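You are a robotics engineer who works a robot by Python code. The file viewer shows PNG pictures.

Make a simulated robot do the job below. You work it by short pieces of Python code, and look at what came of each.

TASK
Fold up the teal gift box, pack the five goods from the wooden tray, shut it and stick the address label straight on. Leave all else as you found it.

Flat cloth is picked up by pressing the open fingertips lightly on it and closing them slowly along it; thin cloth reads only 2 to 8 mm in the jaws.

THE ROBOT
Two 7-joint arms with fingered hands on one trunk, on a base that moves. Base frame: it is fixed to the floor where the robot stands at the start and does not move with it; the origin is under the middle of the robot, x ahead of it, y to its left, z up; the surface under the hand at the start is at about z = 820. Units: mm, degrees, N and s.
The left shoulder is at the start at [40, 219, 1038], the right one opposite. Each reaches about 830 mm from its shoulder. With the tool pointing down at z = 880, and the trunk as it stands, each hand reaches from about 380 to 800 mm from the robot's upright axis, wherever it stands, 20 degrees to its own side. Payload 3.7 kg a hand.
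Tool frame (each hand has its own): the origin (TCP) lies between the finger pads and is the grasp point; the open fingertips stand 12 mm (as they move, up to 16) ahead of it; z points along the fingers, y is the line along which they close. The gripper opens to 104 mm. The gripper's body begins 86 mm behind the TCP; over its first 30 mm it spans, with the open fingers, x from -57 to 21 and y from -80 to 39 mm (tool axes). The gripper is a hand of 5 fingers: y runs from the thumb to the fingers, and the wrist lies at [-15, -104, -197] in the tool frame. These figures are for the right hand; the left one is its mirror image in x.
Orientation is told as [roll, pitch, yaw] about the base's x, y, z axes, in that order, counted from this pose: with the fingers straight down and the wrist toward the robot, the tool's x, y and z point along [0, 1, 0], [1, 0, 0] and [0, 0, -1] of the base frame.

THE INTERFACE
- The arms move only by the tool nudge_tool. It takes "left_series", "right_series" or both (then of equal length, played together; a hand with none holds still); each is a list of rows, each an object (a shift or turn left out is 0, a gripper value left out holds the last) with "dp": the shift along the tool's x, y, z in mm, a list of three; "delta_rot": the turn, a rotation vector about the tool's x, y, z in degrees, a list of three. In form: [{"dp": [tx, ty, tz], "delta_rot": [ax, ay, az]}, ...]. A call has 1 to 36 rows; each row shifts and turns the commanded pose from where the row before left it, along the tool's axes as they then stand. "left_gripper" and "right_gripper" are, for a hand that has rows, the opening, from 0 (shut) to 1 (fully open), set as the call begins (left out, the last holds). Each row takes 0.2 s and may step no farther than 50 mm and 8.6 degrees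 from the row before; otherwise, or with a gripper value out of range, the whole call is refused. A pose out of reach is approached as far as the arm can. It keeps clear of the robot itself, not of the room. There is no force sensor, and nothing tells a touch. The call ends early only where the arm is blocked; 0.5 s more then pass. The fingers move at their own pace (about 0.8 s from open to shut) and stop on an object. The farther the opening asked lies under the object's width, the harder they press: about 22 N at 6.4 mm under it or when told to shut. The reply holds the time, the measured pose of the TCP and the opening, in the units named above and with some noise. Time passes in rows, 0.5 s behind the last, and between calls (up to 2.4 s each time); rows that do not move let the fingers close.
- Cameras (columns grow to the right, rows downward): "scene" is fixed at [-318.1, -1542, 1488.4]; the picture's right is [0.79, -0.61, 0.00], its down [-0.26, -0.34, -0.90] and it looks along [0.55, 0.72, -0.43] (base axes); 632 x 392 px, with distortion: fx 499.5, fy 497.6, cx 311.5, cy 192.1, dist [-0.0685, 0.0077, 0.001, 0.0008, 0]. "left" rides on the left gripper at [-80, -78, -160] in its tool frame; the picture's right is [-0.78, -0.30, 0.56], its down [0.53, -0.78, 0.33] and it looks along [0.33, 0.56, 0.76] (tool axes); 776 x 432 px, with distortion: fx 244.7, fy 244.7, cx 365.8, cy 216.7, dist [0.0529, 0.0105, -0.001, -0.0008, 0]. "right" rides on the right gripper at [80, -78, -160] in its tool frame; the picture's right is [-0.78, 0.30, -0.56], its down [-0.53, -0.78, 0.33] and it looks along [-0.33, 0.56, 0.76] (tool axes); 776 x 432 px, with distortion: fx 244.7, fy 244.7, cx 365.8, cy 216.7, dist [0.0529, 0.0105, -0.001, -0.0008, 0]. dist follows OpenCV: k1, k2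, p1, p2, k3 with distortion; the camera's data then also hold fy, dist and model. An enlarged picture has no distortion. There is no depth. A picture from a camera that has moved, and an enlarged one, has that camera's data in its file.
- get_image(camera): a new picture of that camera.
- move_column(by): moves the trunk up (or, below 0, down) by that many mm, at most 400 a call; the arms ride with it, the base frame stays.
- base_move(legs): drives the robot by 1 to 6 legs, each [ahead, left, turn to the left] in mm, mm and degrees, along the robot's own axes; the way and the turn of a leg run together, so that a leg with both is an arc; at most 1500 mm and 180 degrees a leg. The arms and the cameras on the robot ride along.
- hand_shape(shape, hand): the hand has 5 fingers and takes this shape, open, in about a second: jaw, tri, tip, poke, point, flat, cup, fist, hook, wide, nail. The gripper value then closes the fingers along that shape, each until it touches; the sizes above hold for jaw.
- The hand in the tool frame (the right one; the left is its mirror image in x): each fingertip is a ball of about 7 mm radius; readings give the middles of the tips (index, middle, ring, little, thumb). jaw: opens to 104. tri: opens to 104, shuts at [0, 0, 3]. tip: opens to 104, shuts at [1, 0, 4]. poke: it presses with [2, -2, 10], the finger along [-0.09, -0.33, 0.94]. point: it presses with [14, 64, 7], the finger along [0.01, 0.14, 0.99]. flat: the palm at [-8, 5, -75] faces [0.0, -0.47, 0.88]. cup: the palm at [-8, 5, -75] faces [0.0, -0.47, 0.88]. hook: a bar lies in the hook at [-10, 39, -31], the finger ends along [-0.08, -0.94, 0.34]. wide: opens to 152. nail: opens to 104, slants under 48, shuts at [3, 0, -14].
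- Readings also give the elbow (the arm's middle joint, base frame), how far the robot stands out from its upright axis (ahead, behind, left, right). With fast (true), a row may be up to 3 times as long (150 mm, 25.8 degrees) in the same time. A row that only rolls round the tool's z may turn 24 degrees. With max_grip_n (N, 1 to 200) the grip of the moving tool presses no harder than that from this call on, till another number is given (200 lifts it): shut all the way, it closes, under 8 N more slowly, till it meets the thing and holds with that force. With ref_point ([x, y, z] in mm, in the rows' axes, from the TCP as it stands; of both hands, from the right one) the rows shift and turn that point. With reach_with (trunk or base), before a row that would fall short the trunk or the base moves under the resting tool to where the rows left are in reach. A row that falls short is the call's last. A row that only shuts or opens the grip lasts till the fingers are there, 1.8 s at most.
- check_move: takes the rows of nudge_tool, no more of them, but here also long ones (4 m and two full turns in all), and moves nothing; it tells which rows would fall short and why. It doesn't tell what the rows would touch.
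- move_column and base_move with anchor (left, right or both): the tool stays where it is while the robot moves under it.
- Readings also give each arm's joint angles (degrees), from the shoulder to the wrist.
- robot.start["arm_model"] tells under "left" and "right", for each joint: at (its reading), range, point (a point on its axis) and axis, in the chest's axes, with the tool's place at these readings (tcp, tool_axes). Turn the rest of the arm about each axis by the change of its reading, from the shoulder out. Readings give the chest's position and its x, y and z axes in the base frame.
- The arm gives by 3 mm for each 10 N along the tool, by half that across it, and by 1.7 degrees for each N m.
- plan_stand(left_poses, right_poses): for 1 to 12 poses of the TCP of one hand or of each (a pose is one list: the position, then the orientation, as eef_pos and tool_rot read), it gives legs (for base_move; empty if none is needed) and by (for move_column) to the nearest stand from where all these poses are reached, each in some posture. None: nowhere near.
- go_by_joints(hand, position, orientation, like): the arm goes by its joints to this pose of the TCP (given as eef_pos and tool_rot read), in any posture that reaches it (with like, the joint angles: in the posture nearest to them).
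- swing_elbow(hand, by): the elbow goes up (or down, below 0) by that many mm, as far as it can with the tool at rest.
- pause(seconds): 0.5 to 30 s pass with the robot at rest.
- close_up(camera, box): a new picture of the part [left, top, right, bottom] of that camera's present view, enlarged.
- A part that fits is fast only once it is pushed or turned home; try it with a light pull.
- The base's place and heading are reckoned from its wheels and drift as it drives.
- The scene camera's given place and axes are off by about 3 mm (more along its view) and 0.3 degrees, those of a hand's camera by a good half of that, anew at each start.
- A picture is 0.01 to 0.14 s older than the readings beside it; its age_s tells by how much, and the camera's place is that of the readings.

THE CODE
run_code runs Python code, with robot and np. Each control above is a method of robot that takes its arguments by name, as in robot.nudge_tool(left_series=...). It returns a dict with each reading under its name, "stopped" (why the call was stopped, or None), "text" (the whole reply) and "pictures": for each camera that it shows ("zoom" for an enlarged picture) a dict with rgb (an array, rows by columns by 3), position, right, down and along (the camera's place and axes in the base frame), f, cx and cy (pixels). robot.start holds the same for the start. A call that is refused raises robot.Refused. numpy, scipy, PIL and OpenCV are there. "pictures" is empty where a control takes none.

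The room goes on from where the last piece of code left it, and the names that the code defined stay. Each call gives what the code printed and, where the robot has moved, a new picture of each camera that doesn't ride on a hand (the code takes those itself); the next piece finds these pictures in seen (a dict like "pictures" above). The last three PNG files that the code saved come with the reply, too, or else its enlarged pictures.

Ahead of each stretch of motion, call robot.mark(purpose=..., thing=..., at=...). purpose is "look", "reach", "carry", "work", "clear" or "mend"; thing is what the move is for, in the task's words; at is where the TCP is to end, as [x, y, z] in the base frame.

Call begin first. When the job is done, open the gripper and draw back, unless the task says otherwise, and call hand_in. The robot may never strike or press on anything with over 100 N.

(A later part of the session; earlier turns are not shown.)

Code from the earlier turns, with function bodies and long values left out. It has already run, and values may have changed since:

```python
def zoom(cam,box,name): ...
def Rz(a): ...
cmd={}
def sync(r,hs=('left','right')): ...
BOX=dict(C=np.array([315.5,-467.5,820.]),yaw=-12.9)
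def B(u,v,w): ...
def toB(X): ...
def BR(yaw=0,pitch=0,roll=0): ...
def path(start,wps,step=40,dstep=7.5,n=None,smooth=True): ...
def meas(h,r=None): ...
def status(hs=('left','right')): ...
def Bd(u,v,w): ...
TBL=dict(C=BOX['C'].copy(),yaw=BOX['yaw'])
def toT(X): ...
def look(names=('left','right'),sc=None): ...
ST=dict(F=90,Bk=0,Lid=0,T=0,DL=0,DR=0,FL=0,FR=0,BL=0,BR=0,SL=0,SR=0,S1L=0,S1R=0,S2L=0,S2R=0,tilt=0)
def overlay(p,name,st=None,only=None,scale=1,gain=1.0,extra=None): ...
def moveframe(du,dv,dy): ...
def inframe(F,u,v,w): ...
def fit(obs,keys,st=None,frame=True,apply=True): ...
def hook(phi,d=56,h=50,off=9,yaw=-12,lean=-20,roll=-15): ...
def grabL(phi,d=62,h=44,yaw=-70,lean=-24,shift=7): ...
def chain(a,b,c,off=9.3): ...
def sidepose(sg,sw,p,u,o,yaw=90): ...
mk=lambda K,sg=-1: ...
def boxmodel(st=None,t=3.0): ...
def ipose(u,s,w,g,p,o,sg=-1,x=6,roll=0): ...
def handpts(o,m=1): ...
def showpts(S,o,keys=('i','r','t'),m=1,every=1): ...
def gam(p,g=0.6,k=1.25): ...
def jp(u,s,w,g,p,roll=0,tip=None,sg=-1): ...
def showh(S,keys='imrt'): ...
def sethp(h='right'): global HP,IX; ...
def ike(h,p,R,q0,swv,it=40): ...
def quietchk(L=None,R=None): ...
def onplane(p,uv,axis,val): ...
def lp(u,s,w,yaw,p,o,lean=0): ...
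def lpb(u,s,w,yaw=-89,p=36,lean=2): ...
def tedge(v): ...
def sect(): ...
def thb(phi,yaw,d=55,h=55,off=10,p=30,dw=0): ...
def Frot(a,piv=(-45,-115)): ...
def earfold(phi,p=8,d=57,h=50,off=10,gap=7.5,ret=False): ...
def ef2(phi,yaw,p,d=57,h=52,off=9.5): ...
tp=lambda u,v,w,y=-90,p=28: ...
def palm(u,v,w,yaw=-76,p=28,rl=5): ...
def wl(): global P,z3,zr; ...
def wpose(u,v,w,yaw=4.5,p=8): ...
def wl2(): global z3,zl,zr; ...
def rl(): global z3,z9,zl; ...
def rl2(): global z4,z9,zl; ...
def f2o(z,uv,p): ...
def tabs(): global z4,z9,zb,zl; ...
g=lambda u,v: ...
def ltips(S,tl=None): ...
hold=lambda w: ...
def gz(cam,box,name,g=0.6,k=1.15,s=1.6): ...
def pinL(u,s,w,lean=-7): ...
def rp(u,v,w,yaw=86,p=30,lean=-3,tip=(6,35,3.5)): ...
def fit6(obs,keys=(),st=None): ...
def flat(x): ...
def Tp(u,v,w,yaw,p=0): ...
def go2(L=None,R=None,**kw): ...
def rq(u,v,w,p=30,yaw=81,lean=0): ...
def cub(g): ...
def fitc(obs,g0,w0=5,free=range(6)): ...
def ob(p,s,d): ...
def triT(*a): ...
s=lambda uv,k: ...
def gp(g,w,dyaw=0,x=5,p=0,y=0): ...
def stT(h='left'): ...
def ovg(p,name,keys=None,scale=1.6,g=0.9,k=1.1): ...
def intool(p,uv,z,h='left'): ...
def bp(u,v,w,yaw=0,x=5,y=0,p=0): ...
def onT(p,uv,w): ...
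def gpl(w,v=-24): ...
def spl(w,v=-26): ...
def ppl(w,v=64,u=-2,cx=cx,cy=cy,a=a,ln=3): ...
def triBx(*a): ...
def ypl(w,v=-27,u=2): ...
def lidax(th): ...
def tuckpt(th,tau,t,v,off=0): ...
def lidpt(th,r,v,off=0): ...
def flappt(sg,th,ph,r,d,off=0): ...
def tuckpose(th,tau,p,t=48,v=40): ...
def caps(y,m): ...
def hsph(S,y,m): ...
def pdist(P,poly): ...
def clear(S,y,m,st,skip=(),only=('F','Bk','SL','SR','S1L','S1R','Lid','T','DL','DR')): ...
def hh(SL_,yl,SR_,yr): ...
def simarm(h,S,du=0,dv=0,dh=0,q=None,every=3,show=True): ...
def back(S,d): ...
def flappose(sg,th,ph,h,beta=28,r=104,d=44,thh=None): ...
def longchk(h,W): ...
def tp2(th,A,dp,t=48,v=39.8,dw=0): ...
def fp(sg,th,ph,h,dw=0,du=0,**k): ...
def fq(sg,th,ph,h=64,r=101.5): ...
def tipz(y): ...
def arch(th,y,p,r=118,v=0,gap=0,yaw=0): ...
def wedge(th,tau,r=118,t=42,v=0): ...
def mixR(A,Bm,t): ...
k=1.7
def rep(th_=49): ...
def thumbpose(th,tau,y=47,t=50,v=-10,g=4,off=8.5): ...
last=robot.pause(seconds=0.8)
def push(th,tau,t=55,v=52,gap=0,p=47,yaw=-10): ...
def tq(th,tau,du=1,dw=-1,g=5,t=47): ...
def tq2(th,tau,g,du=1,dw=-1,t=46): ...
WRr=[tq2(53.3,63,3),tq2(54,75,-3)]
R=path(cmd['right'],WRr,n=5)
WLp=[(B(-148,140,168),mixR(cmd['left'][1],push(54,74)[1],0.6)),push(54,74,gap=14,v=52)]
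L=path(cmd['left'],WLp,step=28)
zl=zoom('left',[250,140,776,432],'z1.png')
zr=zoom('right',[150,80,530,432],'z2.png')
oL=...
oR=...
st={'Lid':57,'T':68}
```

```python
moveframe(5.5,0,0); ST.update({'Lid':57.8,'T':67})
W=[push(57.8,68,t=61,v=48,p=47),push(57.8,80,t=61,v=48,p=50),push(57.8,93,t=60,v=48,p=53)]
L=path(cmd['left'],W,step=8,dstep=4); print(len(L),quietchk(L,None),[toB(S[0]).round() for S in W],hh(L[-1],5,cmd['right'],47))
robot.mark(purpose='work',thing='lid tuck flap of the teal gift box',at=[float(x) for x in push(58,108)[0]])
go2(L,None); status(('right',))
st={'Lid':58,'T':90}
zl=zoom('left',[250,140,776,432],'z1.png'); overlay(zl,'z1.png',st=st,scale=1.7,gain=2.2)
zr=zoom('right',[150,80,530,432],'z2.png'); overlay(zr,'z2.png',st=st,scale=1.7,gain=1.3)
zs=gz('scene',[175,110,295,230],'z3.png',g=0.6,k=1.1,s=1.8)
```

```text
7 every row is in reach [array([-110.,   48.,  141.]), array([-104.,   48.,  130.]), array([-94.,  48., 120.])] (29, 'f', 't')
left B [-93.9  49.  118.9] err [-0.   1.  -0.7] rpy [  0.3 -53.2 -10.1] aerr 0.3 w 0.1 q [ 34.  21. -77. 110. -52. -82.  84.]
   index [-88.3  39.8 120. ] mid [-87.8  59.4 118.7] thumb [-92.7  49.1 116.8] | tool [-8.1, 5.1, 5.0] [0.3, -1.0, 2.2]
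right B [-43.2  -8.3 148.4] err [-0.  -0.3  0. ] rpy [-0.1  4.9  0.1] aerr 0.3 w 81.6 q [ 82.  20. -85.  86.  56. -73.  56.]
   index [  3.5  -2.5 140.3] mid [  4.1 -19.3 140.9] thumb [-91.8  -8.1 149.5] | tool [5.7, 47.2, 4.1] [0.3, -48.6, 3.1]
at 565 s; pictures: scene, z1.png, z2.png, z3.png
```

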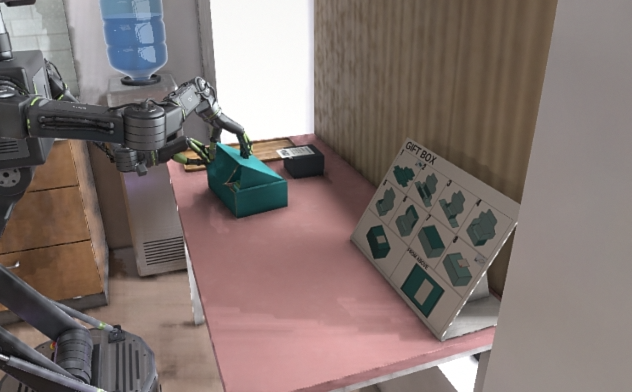

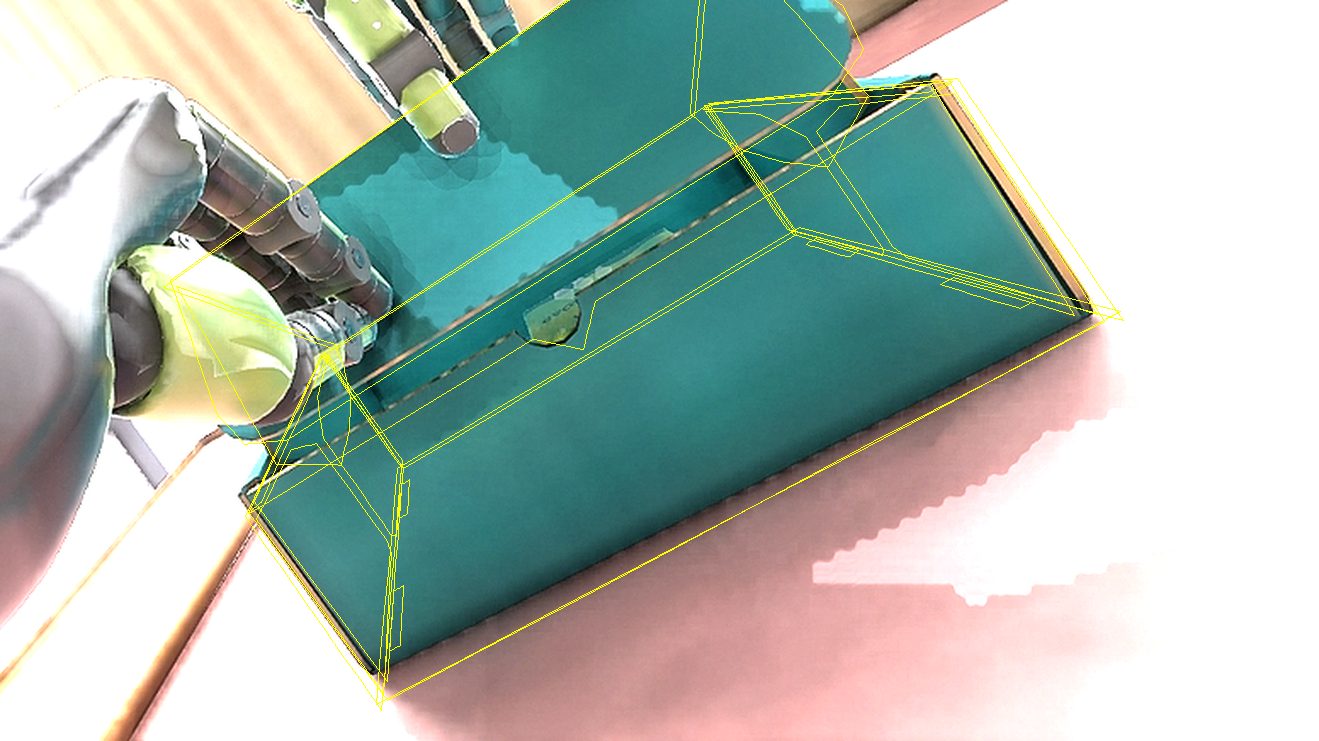

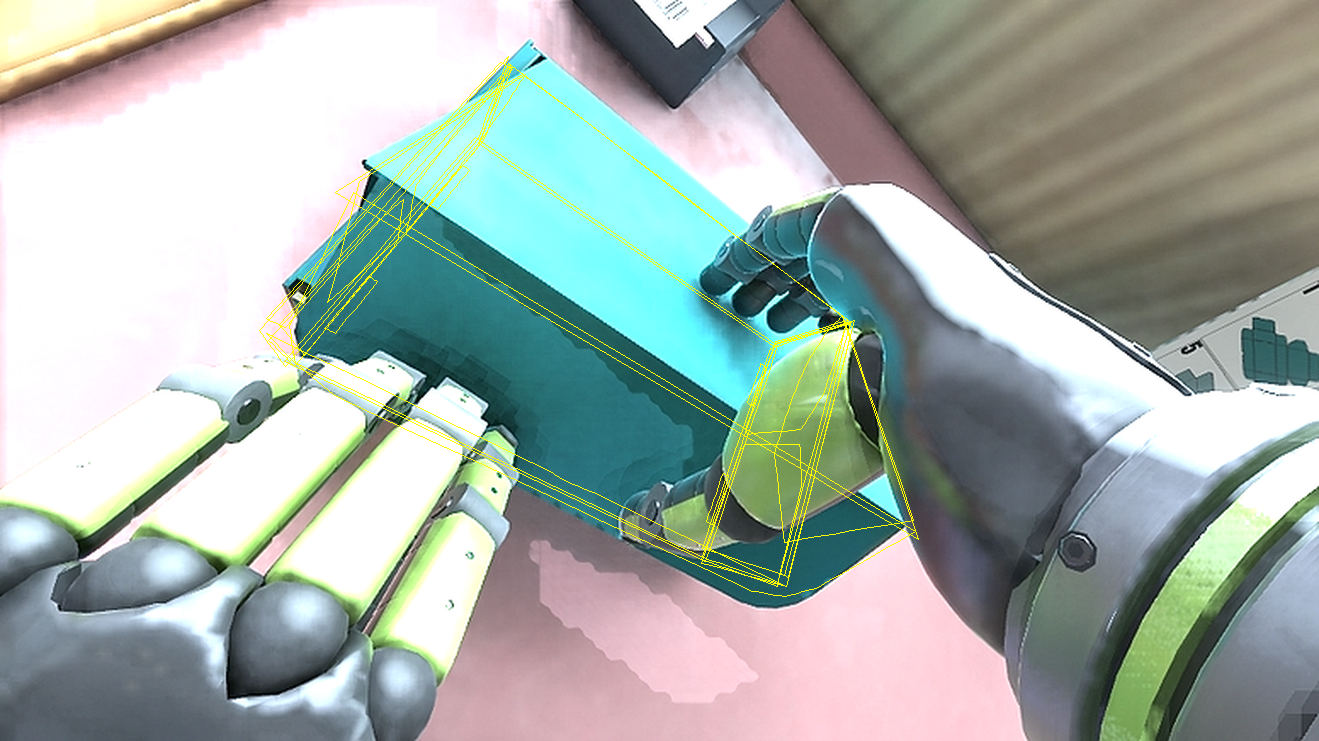

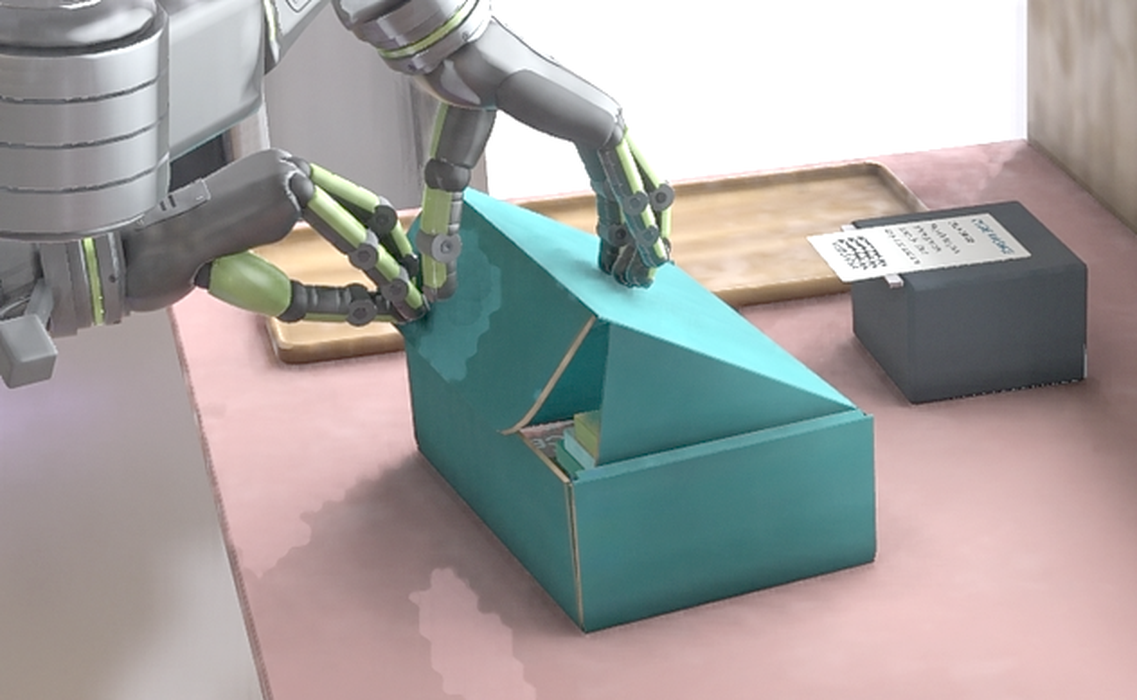

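```python
zl=gz('left',[300,120,720,432],'z1.png',g=0.55,k=1.1,s=1.7)
zr=gz('right',[200,80,500,400],'z2.png',g=0.6,k=1.1,s=1.7)
```

```text
at 565 s; pictures: z1.png, z2.png
```

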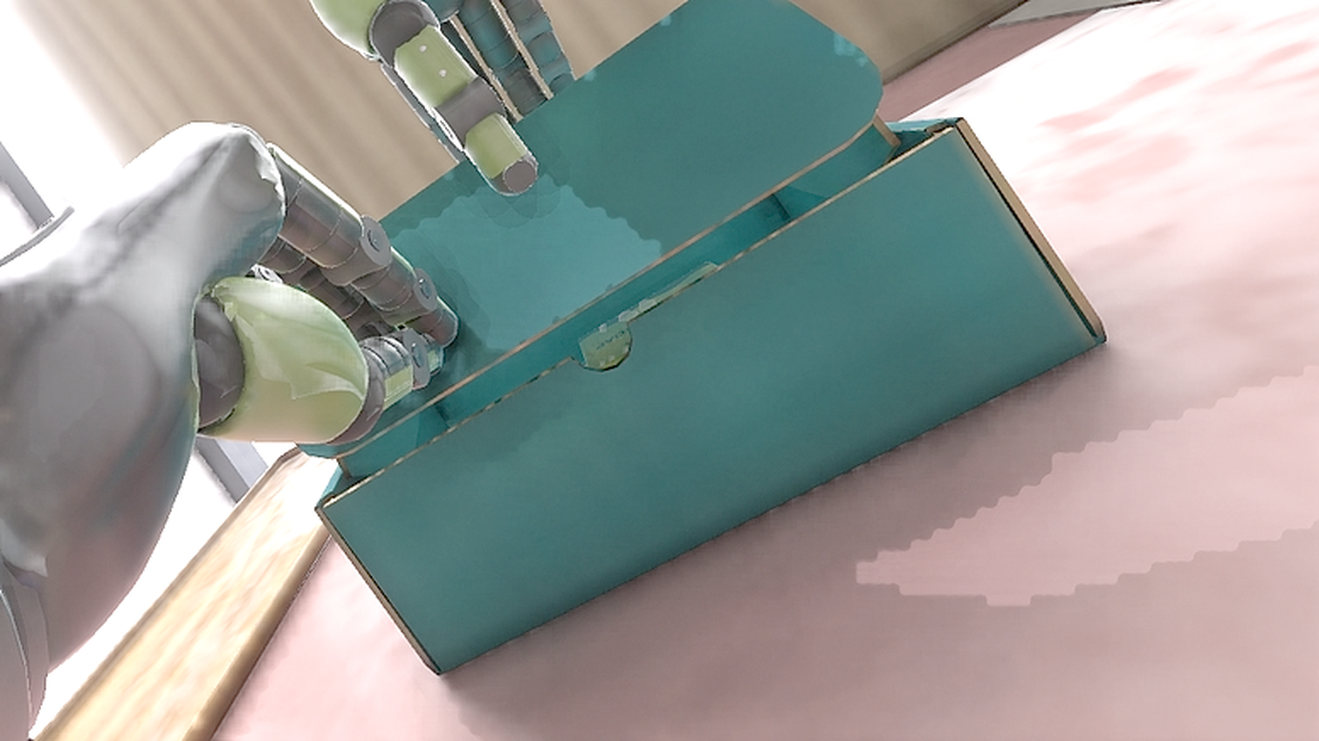

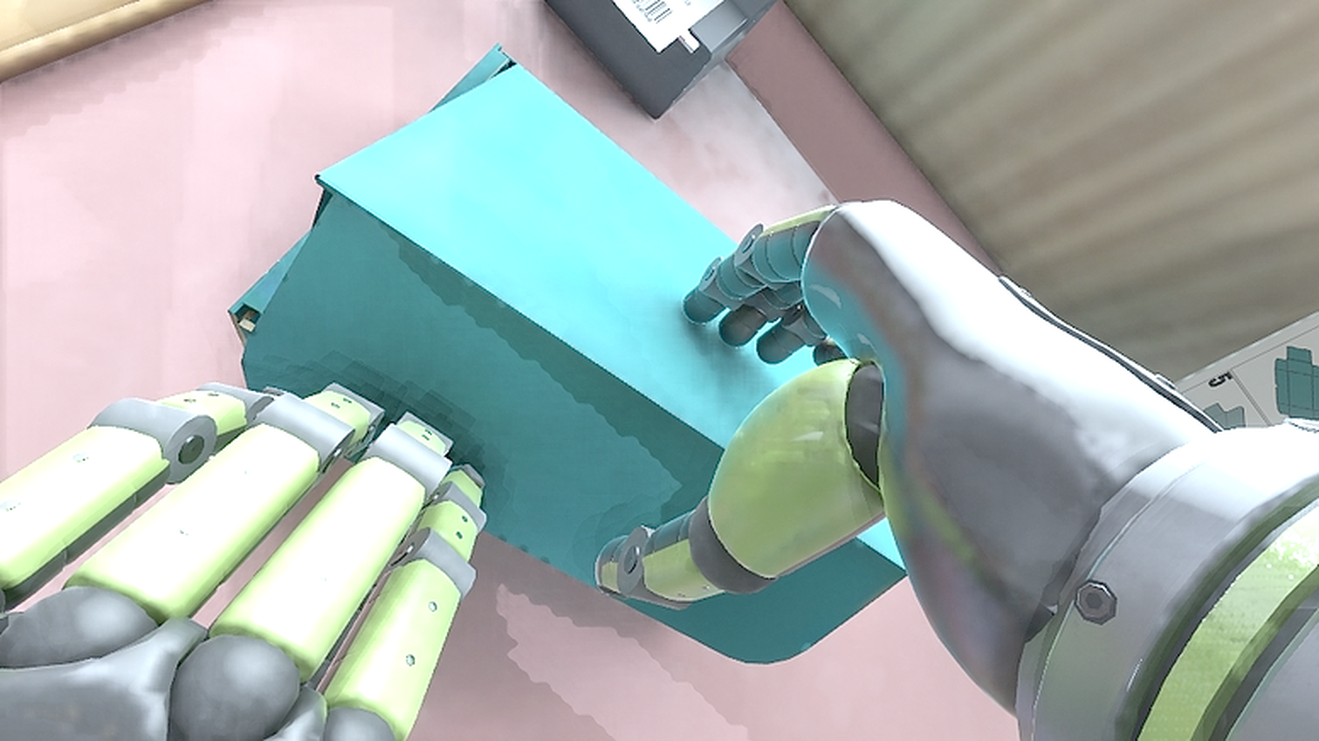

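```python
oL=[(zl,s((325,506),k),'F',5),(zl,s((952,125),k),'F',1),(zl,s((572,359),k),'F',4),(zl,s((628,323),k),'F',2),(zl,s((1106,340),k),'SR',0),(zl,s((433,673),k),'SL',0),(zl,s((897,146),k),'DR',5)]
oR=[(zr,s((331,192),k),'T',7),(zr,s((728,658),k),'T',3),(zr,s((806,649),k),'T',1),(zr,s((516,64),k),'Lid',3),(zr,s((499,46),k),'SL',2),(zr,s((231,311),k),'SL',1),(zr,s((245,345),k),'T',6)]
st={'Lid':60,'T':80}
fit(oL,['Lid'],st=st,apply=False); fit(oR,['Lid','T'],st=st,apply=False); x=fit(oL+oR,['Lid','T'],st=st,apply=False); fit6(oL+oR,['Lid','T'],st=st)
```

```text
frame [10.1 -0.7 -2.7] {'Lid': np.float64(59.5)} res mm [ 1.9 -0.3  0.2  2.7  1.   0.   0.7  1.1  1.   2.5  4.3  1.  -2.8  1.9]
frame [12.6 -1.  -1.8] {'Lid': np.float64(61.4), 'T': np.float64(76.5)} res mm [ 0.4 -0.6  1.3 -0.2 -2.1 -0.3 -0.7  0.5  0.6  0.1  1.8  1.6 -1.8 -0.8]
frame [10.8 -0.8 -2.2] {'Lid': np.float64(60.5), 'T': np.float64(78.6)} res mm [ 2.4 -0.4 -0.3  2.4  1.6 -0.5  1.2  0.5  0.2  1.7  4.9  1.  -1.8  3.6  0.1 -1.9  1.4 -0.1 -1.8  0.3 -0.9  1.4  0.4  1.   0.4  2.  -1.9 -2.3]
6dof [ 9.3 -0.7  3.   0.3 -0.3 -2.3 60.6 81.1] res [ 0.3 -2.   0.4  0.6  0.6 -2.1  0.4 -1.   0.5  0.7  2.8 -0.3 -1.3  2.  -0.9 -1.2  1.4 -0.6 -1.6  0.9 -0.4  0.2  0.8 -0.3 -1.2  2.7 -1.8 -2.1]
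at 565 s; pictures: none, as the robot has not moved
```

```python
moveframe(10.5,-0.8,-2.2); ST.update({'Lid':60.5,'T':79})
print(toT(BOX['C']),BOX['yaw']-TBL['yaw'],'label',toB(inframe(TBL,305,263,75)).round(),toB(inframe(TBL,305,339,75)).round(),'right',toB(cmd['right'][0]))
S=cmd['left']; Rb=BR(-80,0)
WLa=[(S[0]+Bd(-18,8,22),S[1]),(B(-135,125,175),mixR(S[1],Rb,0.3)),(B(-95,200,185),mixR(S[1],Rb,0.75))]
La=path(S,WLa,step=30); print(len(La),quietchk(La,None))
for x in La: print(toB(x[0]).round(),clear(x,5,-1,{'T':57})[0],hh(x,5,cmd['right'],47))
dB=Rz(last['robot x, y, heading'][2])@np.array([120,0,0.]); S1=(La[-1][0]+dB,La[-1][1]); print(toB(S1[0]))
Sb=(B(94,15,70),Rb)
WLb=[(B(80,110,150),mixR(S[1],Rb,0.95)),(B(103,35,105),Rb),(B(101,17,74),Rb),Sb]
Lb=path(S1,WLb,step=25)
for x in Lb: print(toB(x[0]).round(),clear(x,5,-1,{'T':57})[0],hh(x,5,cmd['right'],47))
q=simarm('left',La,every=4); simarm('left',Lb,du=120,q=q,every=2)
RR=[cmd['right']]+[tq2(*a,3) for a in [(57,70),(56,90),(57,108),(65,108)]]+[arch(90,47,20,v=-8,r=125)]
simarm('right',RR,du=120,every=1); print([hh(Sb,5,x,47) for x in RR])
```

```text
[160.  172.4   0. ] 9.574168919255403 label [158.  65.  75.] [171. 140.  75.] right [-53.3  -9.3 148.4]
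10 every row is in reach
[-124.   53.  141.] (2, 'T', 't') (38, 'f', 't')
[-127.   70.  154.] (15, 'T', 't') (50, 'f', 't')
[-130.   92.  165.] (26, 'T', 't') (51, 'p', 'c')
[-134.  114.  172.] (35, 'T', 't') (50, 'p', 'c')
[-135.  131.  176.] (44, 'T', 'f') (53, 'p', 'c')
[-134.  147.  179.] (50, 'T', 'f') (57, 'p', 'c')
[-128.  162.  182.] (58, 'T', 'f') (62, 'p', 'c')
[-119.  176.  183.] (66, 'T', 'f') (67, 'p', 'c')
[-108.  189.  185.] (74, 'T', 'f') (74, 'p', 'c')
[-95. 200. 185.] (78, 'Lid', 'f') (82, 'p', 'c')
[ 23.  178.2 185. ]
[ 40. 163. 178.] (63, 'DL', 'f') (103, 'c', 'c')
[ 56. 147. 170.] (56, 'DL', 'f') (97, 'c', 'c')
[ 69. 130. 161.] (50, 'DL', 'f') (94, 'c', 'c')
[ 79. 113. 151.] (46, 'DL', 'f') (88, 'p', 'p')
[ 86.  94. 142.] (41, 'Lid', 'f') (82, 'p', 'p')
[ 94.  73. 131.] (35, 'Lid', 'f') (76, 'p', 'f')
[ 99.  53. 120.] (28, 'Bk', 'f') (72, 'p', 'f')
[103.  36. 106.] (19, 'Bk', 'f') (66, 'c', 'p')
[103.  23.  86.] (10, 'Bk', 'f') (47, 'c', 'p')
[94. 15. 70.] (1, 'Bk', 't') (34, 'c', 'p')
l 0 [-124.   53.  141.] [ 28.  20. -71. 116. -54. -81.  76.] 0.0 elb [-360.  385.  124.] wr [-340.   97.  177.]
l 4 [-135.  131.  176.] [ 35.  49. -58. 138.  -5. -64.  55.] 0.0 elb [-348.  520.  211.] wr [-306.  237.  276.]
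l 8 [-108.  189.  185.] [ 60.  65. -65. 123.  61. -43.  12.] 0.0 elb [-340.  574.  323.] wr [-201.  317.  343.]
l 9 [-95. 200. 185.] [ 66.  64. -67. 116.  78. -46.  -5.] 0.0 elb [-329.  569.  332.] wr [-165.  326.  356.]
l 0 [ 40. 163. 178.] [ 67.  58. -67. 109.  82. -49. -11.] 0.0 elb [-186.  525.  325.] wr [-17. 287. 355.]
l 2 [ 69. 130. 161.] [ 70.  46. -68.  94.  88. -57. -22.] 0.0 elb [-146.  474.  315.] wr [ 37. 247. 349.]
l 4 [ 86.  94. 142.] [ 71.  36. -69.  81.  90. -61. -29.] 0.0 elb [-121.  422.  308.] wr [ 73. 204. 336.]
l 6 [ 99.  53. 120.] [ 71.  26. -70.  70.  89. -62. -33.] 0.0 elb [-108.  374.  299.] wr [ 92. 160. 316.]
l 8 [103.  23.  86.] [ 69.  20. -70.  62.  87. -60. -36.] 0.0 elb [-106.  337.  285.] wr [100. 128. 283.]
l 9 [94. 15. 70.] [ 67.  19. -70.  63.  86. -58. -35.] 0.0 elb [-109.  335.  275.] wr [ 91. 120. 267.]
r 0 [-53.  -9. 148.] [ 84.  28. -90. 115.  53. -82.  77.] 0.0 elb [-225. -308.  358.] wr [-139.  -28.  354.]
r 1 [-43.  -8. 148.] [ 84.  27. -93. 117.  45. -81.  83.] 0.0 elb [-224. -307.  361.] wr [-150.  -23.  344.]
r 2 [-33.  -8. 141.] [ 83.  27. -95. 117.  40. -80.  85.] 0.0 elb [-224. -306.  355.] wr [-151.  -23.  330.]
r 3 [-22.  -8. 131.] [ 81.  27. -95. 115.  37. -78.  84.] 0.0 elb [-224. -304.  345.] wr [-145.  -23.  317.]
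r 4 [-28.  -8. 116.] [ 76.  28. -97. 119.  22. -80.  89.] 0.0 elb [-233. -308.  319.] wr [-175.  -23.  284.]
r 5 [-91.  -8.  78.] [  62.   30. -101.  129.   -1.  -89.   93.] 0.0 elb [-266. -315.  256.] wr [-257.  -23.  228.]
[(34, 'c', 'p'), (33, 'c', 'p'), (33, 'c', 'p'), (34, 'c', 'p'), (41, 'c', 'p'), (96, 'c', 'p')]
at 565 s; pictures: scene
```

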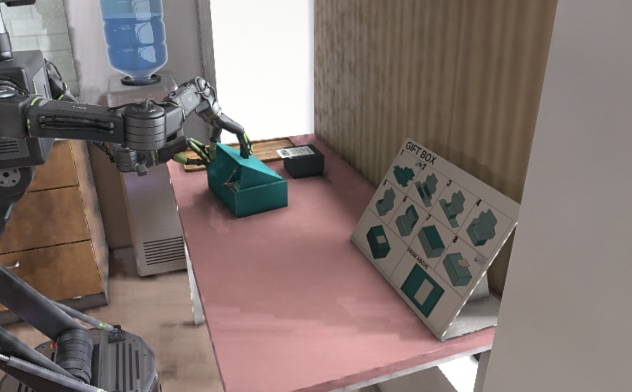

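```python
WLa=[(S[0]+Bd(-17,8,24),S[1]),(B(-118,125,178),mixR(S[1],Rb,0.35)),(B(-85,190,180),mixR(S[1],Rb,0.75))]
La=path(S,WLa,step=30); print(len(La),quietchk(La,None),min(clear(x,5,-1,{'T':60})[0] for x in La[1:]),min(hh(x,5,cmd['right'],47) for x in La))
robot.mark(purpose='mend',thing='back wall of the teal gift box',at=[float(x) for x in Sb[0]])
go2(La,None)
r=robot.base_move(legs=[[120,0,0]],anchor='right'); last=r; print(r['stopped'],r['robot x, y, heading']); print('right moved',toB(meas('right')[0])-toB(cmd['right'][0])); sync(r); status()
P=look()
st={'Lid':60.5,'T':62}
overlay(P['left'],'ol.png',st=st,scale=1.7,gain=1.2); zr=zoom('right',[150,80,530,432],'z2.png'); overlay(zr,'z2.png',st=st,scale=1.7,gain=1.1)
zs=gz('scene',[175,110,295,230],'z3.png',g=0.6,k=1.1,s=1.8)
```

```text
10 every row is in reach (18, 'T', 't') (37, 'f', 't')
left B [-85.2 190.8 180.5] err [-0.2  0.8  0.5] rpy [  6.6 -12.9 -63.7] aerr 0.6 w 0.1 q [ 78.  64. -82. 114.  79. -39.  -2.]
   index [-88.9 181.8 176.3] mid [-73.6 193.5 178.9] thumb [-85.  191.5 178.2] | tool [-7.9, 5.4, 4.7] [0.3, -1.0, 2.2]
None [-109.5, -147.2, -18.0]
right moved [-0.9  1.1 -0.6]
left B [ 32.6 170.4 180.1] err [0. 0. 0.] rpy [  6.5 -12.8 -63.6] aerr 0.0 w 0.1 q [ 78.  64. -82. 114.  79. -39.  -3.]
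   index [ 29.  161.3 175.9] mid [ 44.3 173.1 178.5] thumb [ 32.9 171.1 177.8] | tool [-7.9, 5.4, 4.7] [0.3, -1.0, 2.2]
right B [-54.2  -8.1 147.8] err [0. 0. 0.] rpy [-0.2  4.9  2.3] aerr 0.0 w 81.4 q [ 80.  26. -86. 115.  51. -85.  75.]
   index [ -7.8  -0.5 139.7] mid [ -6.6 -17.3 140.3] thumb [-103.1   -9.7  149.4] | tool [5.7, 47.2, 4.1] [0.4, -48.9, 2.6]
at 571 s; pictures: scene, ol.png, z2.png, z3.png
```

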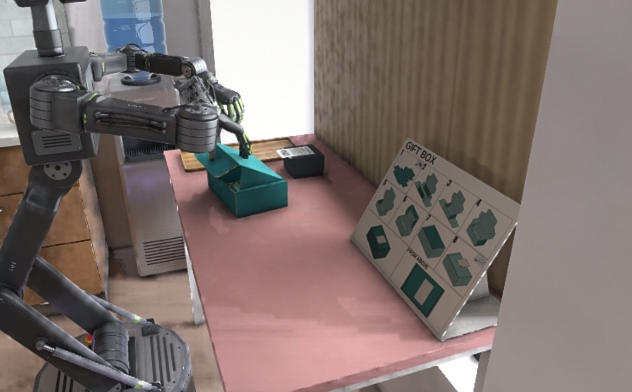

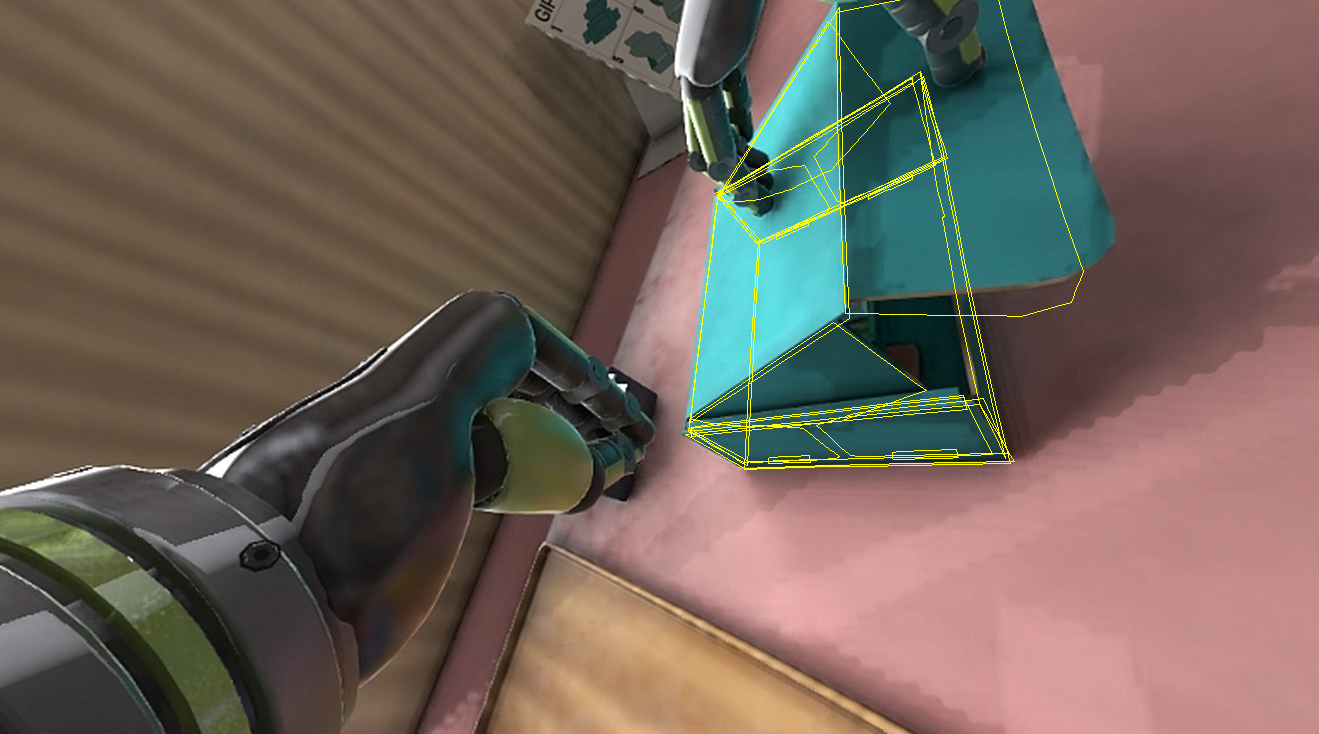

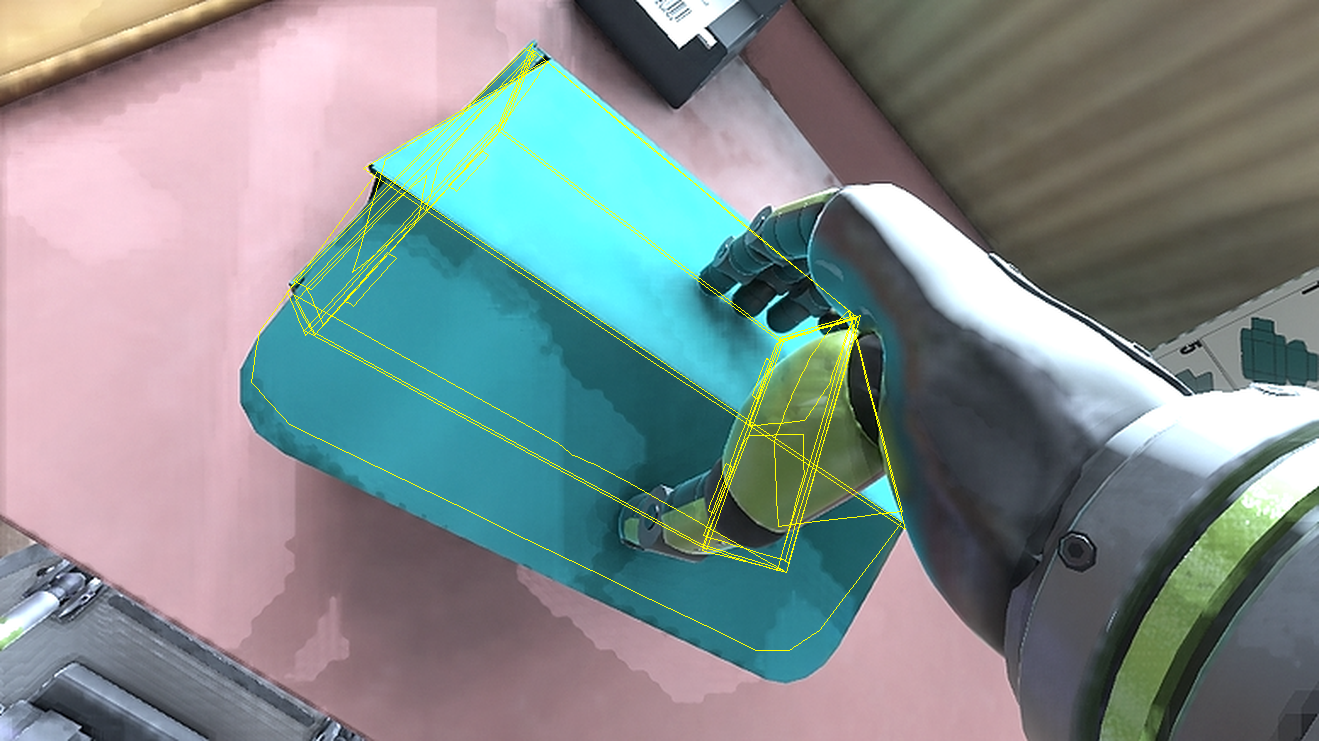

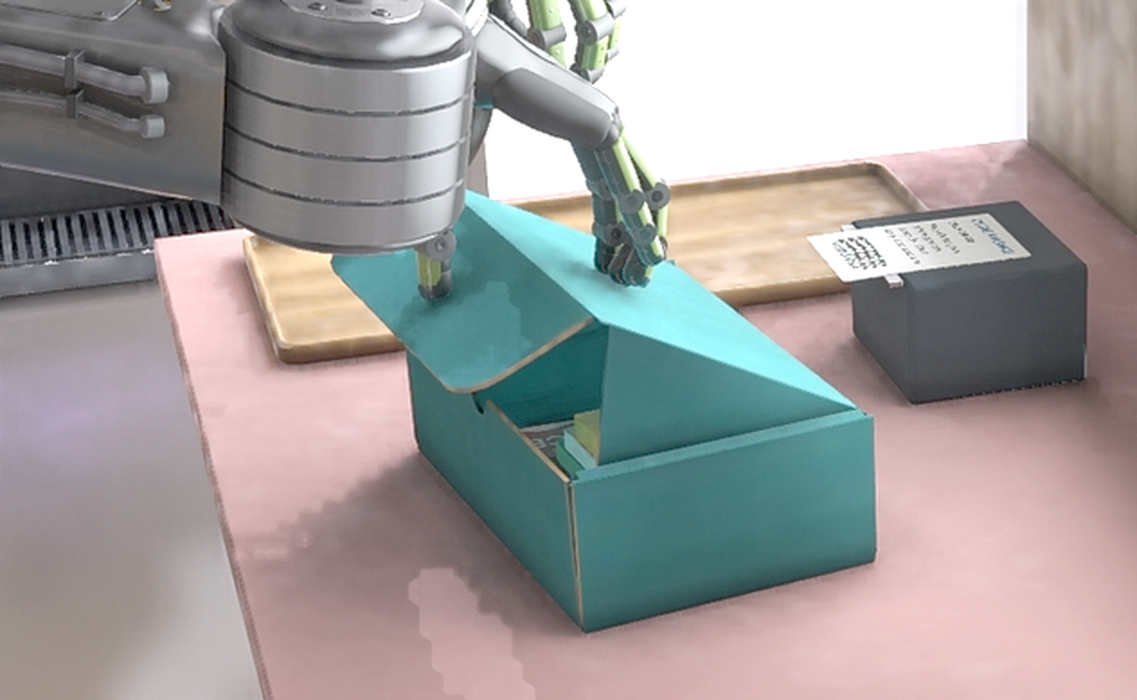

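```python
ST.update({'Lid':61,'T':52})
Sb=(B(93,15,66),Rb)
WLb=[(B(82,108,148),mixR(cmd['left'][1],Rb,0.8)),(B(103,38,106),Rb),(B(101,18,74),Rb),Sb]
Lb=path(cmd['left'],WLb,step=25); print(len(Lb),quietchk(Lb,None),[clear(x,5,-1,{})[0] for x in Lb[-4:]],hh(Sb,5,cmd['right'],48))
go2(Lb,None)
P=look()
overlay(P['left'],'ol.png',scale=1.7,gain=1.2); zr=zoom('right',[150,60,530,432],'z2.png'); overlay(zr,'z2.png',scale=1.7,gain=1.1)
zs=gz('scene',[195,110,315,230],'z3.png',g=0.6,k=1.1,s=1.8)
```

```text
9 every row is in reach [(28, 'Bk', 'f'), (18, 'Bk', 'f'), (10, 'Bk', 'f'), (-1, 'Bk', 't')] (33, 'c', 'p')
left B [93.7 13.6 66.7] err [ 0.7 -1.4  0.7] rpy [ -0.2   0.  -80. ] aerr 0.2 w 0.1 q [ 74.  21. -84.  64.  97. -51. -35.]
   index [86.8  6.9 62. ] mid [105.2  13.3  63.2] thumb [93.8 14.7 64.5] | tool [-7.9, 5.4, 4.7] [0.3, -1.0, 2.2]
at 574 s; pictures: scene, ol.png, z2.png, z3.png
```

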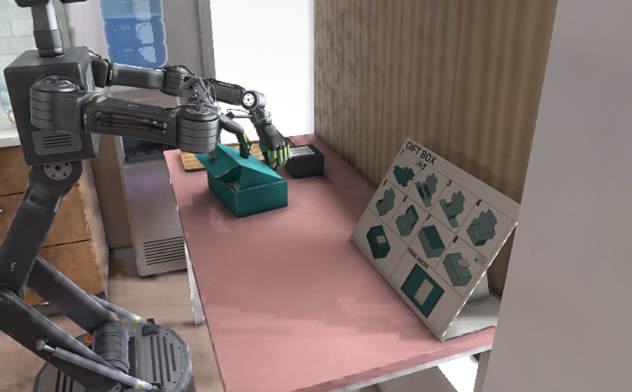

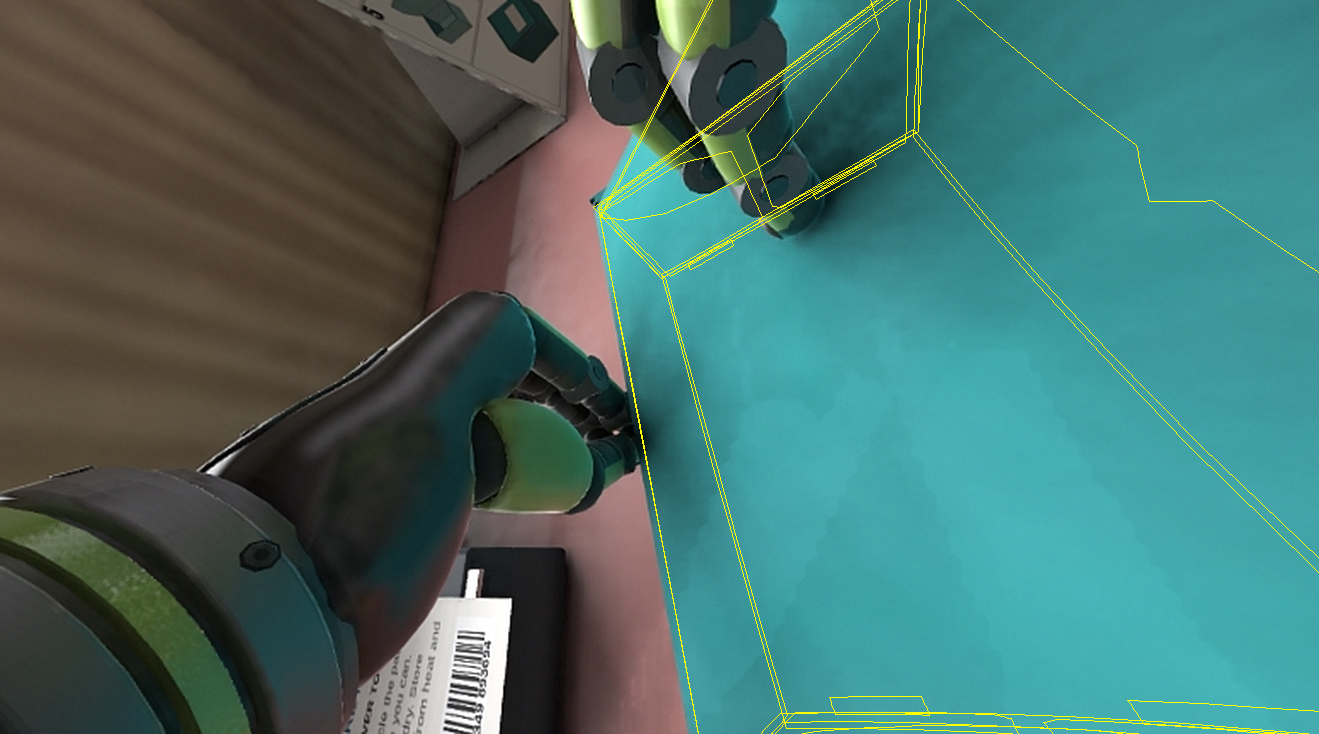

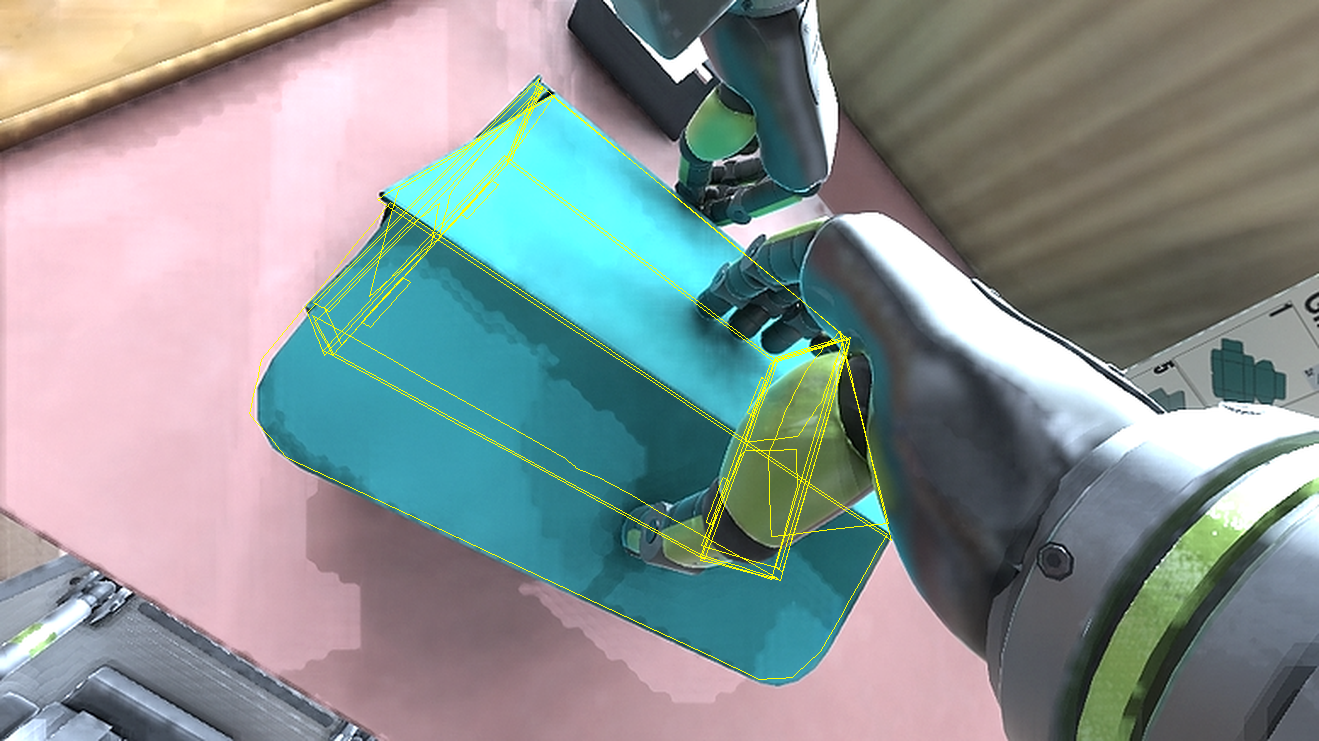

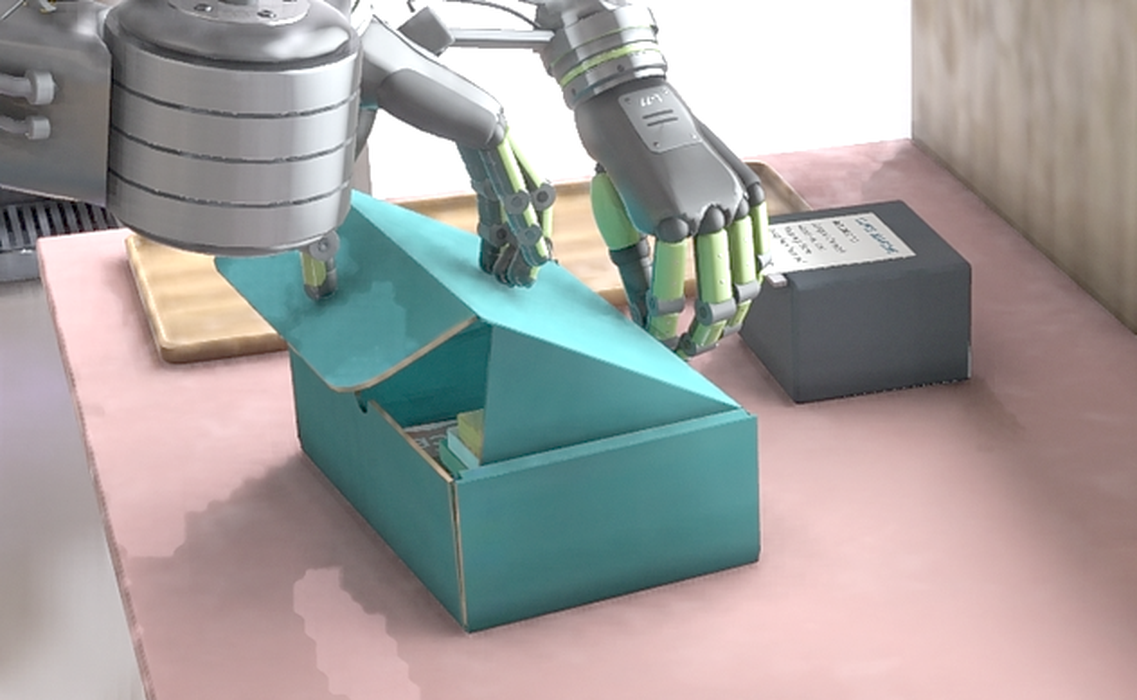

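```python
lab_l2=gz('left',[240,310,350,432],'z3.png',g=0.9,k=1.1,s=1.7)
def tq3(th,tau,g=5,du=1,dw=0,t=47):
    S=thumbpose(th,tau,y=48,t=t,g=g,v=-4)[0]; return (S[0]+Bd(du,0,dw)+S[1][:,1]*0.8,S[1])
W=[tq3(58.5,60,du=0),tq3(56.5,76),tq3(56,92,du=2),tq3(56,109,du=3)]
R=path(cmd['right'],W,step=7,dstep=4); print(len(R),quietchk(None,R),[toB(x[0]).round() for x in W],min(hh(cmd['left'],5,x,48) for x in R))
robot.mark(purpose='work',thing='lid tuck flap of the teal gift box',at=[float(x) for x in tq3(65,108)[0]])
go2(None,R); status(('left',)); rep(56)
st={'Lid':56,'T':106}
zr=gz('right',[150,80,530,432],'z1.png',g=0.55,k=1.1,s=1.7)
zs=gz('scene',[195,130,295,230],'z2.png',g=0.6,k=1.1,s=1.8)
```

```text
7 every row is in reach [array([-49.,  -4., 151.]), array([-40.,  -4., 148.]), array([-30.,  -4., 141.]), array([-18.,  -4., 133.])] (28, 'c', 'p')
right B [-19.   -5.2 133.3] err [-1.3 -1.2  0.5] rpy [ 0.  -4.7  0.2] aerr 0.6 w 78.6 q [ 77.  25. -89. 113.  36. -82.  80.]
   index [ 28.4   0.7 133.1] mid [ 28.9 -16.1 133.7] thumb [-67.3  -5.5 127.6] | tool [5.7, 47.2, 4.1] [-0.1, -48.6, 1.7]
left B [94.4 13.4 67.2] err [ 1.4 -1.6  1.2] rpy [  0.    0.1 -79.8] aerr 0.2 w 0.1 q [ 74.  21. -84.  64.  97. -51. -35.]
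   index [88.   7.1 62. ] mid [106.   13.2  63.7] thumb [94.6 14.5 65. ] | tool [-7.5, 5.1, 5.2] [0.3, -1.0, 2.2]
   r/off [(70, 13.6), (70, 14.4), (72, 17.9)] time 575.7
at 576 s; pictures: scene, z3.png, z1.png, z2.png
```

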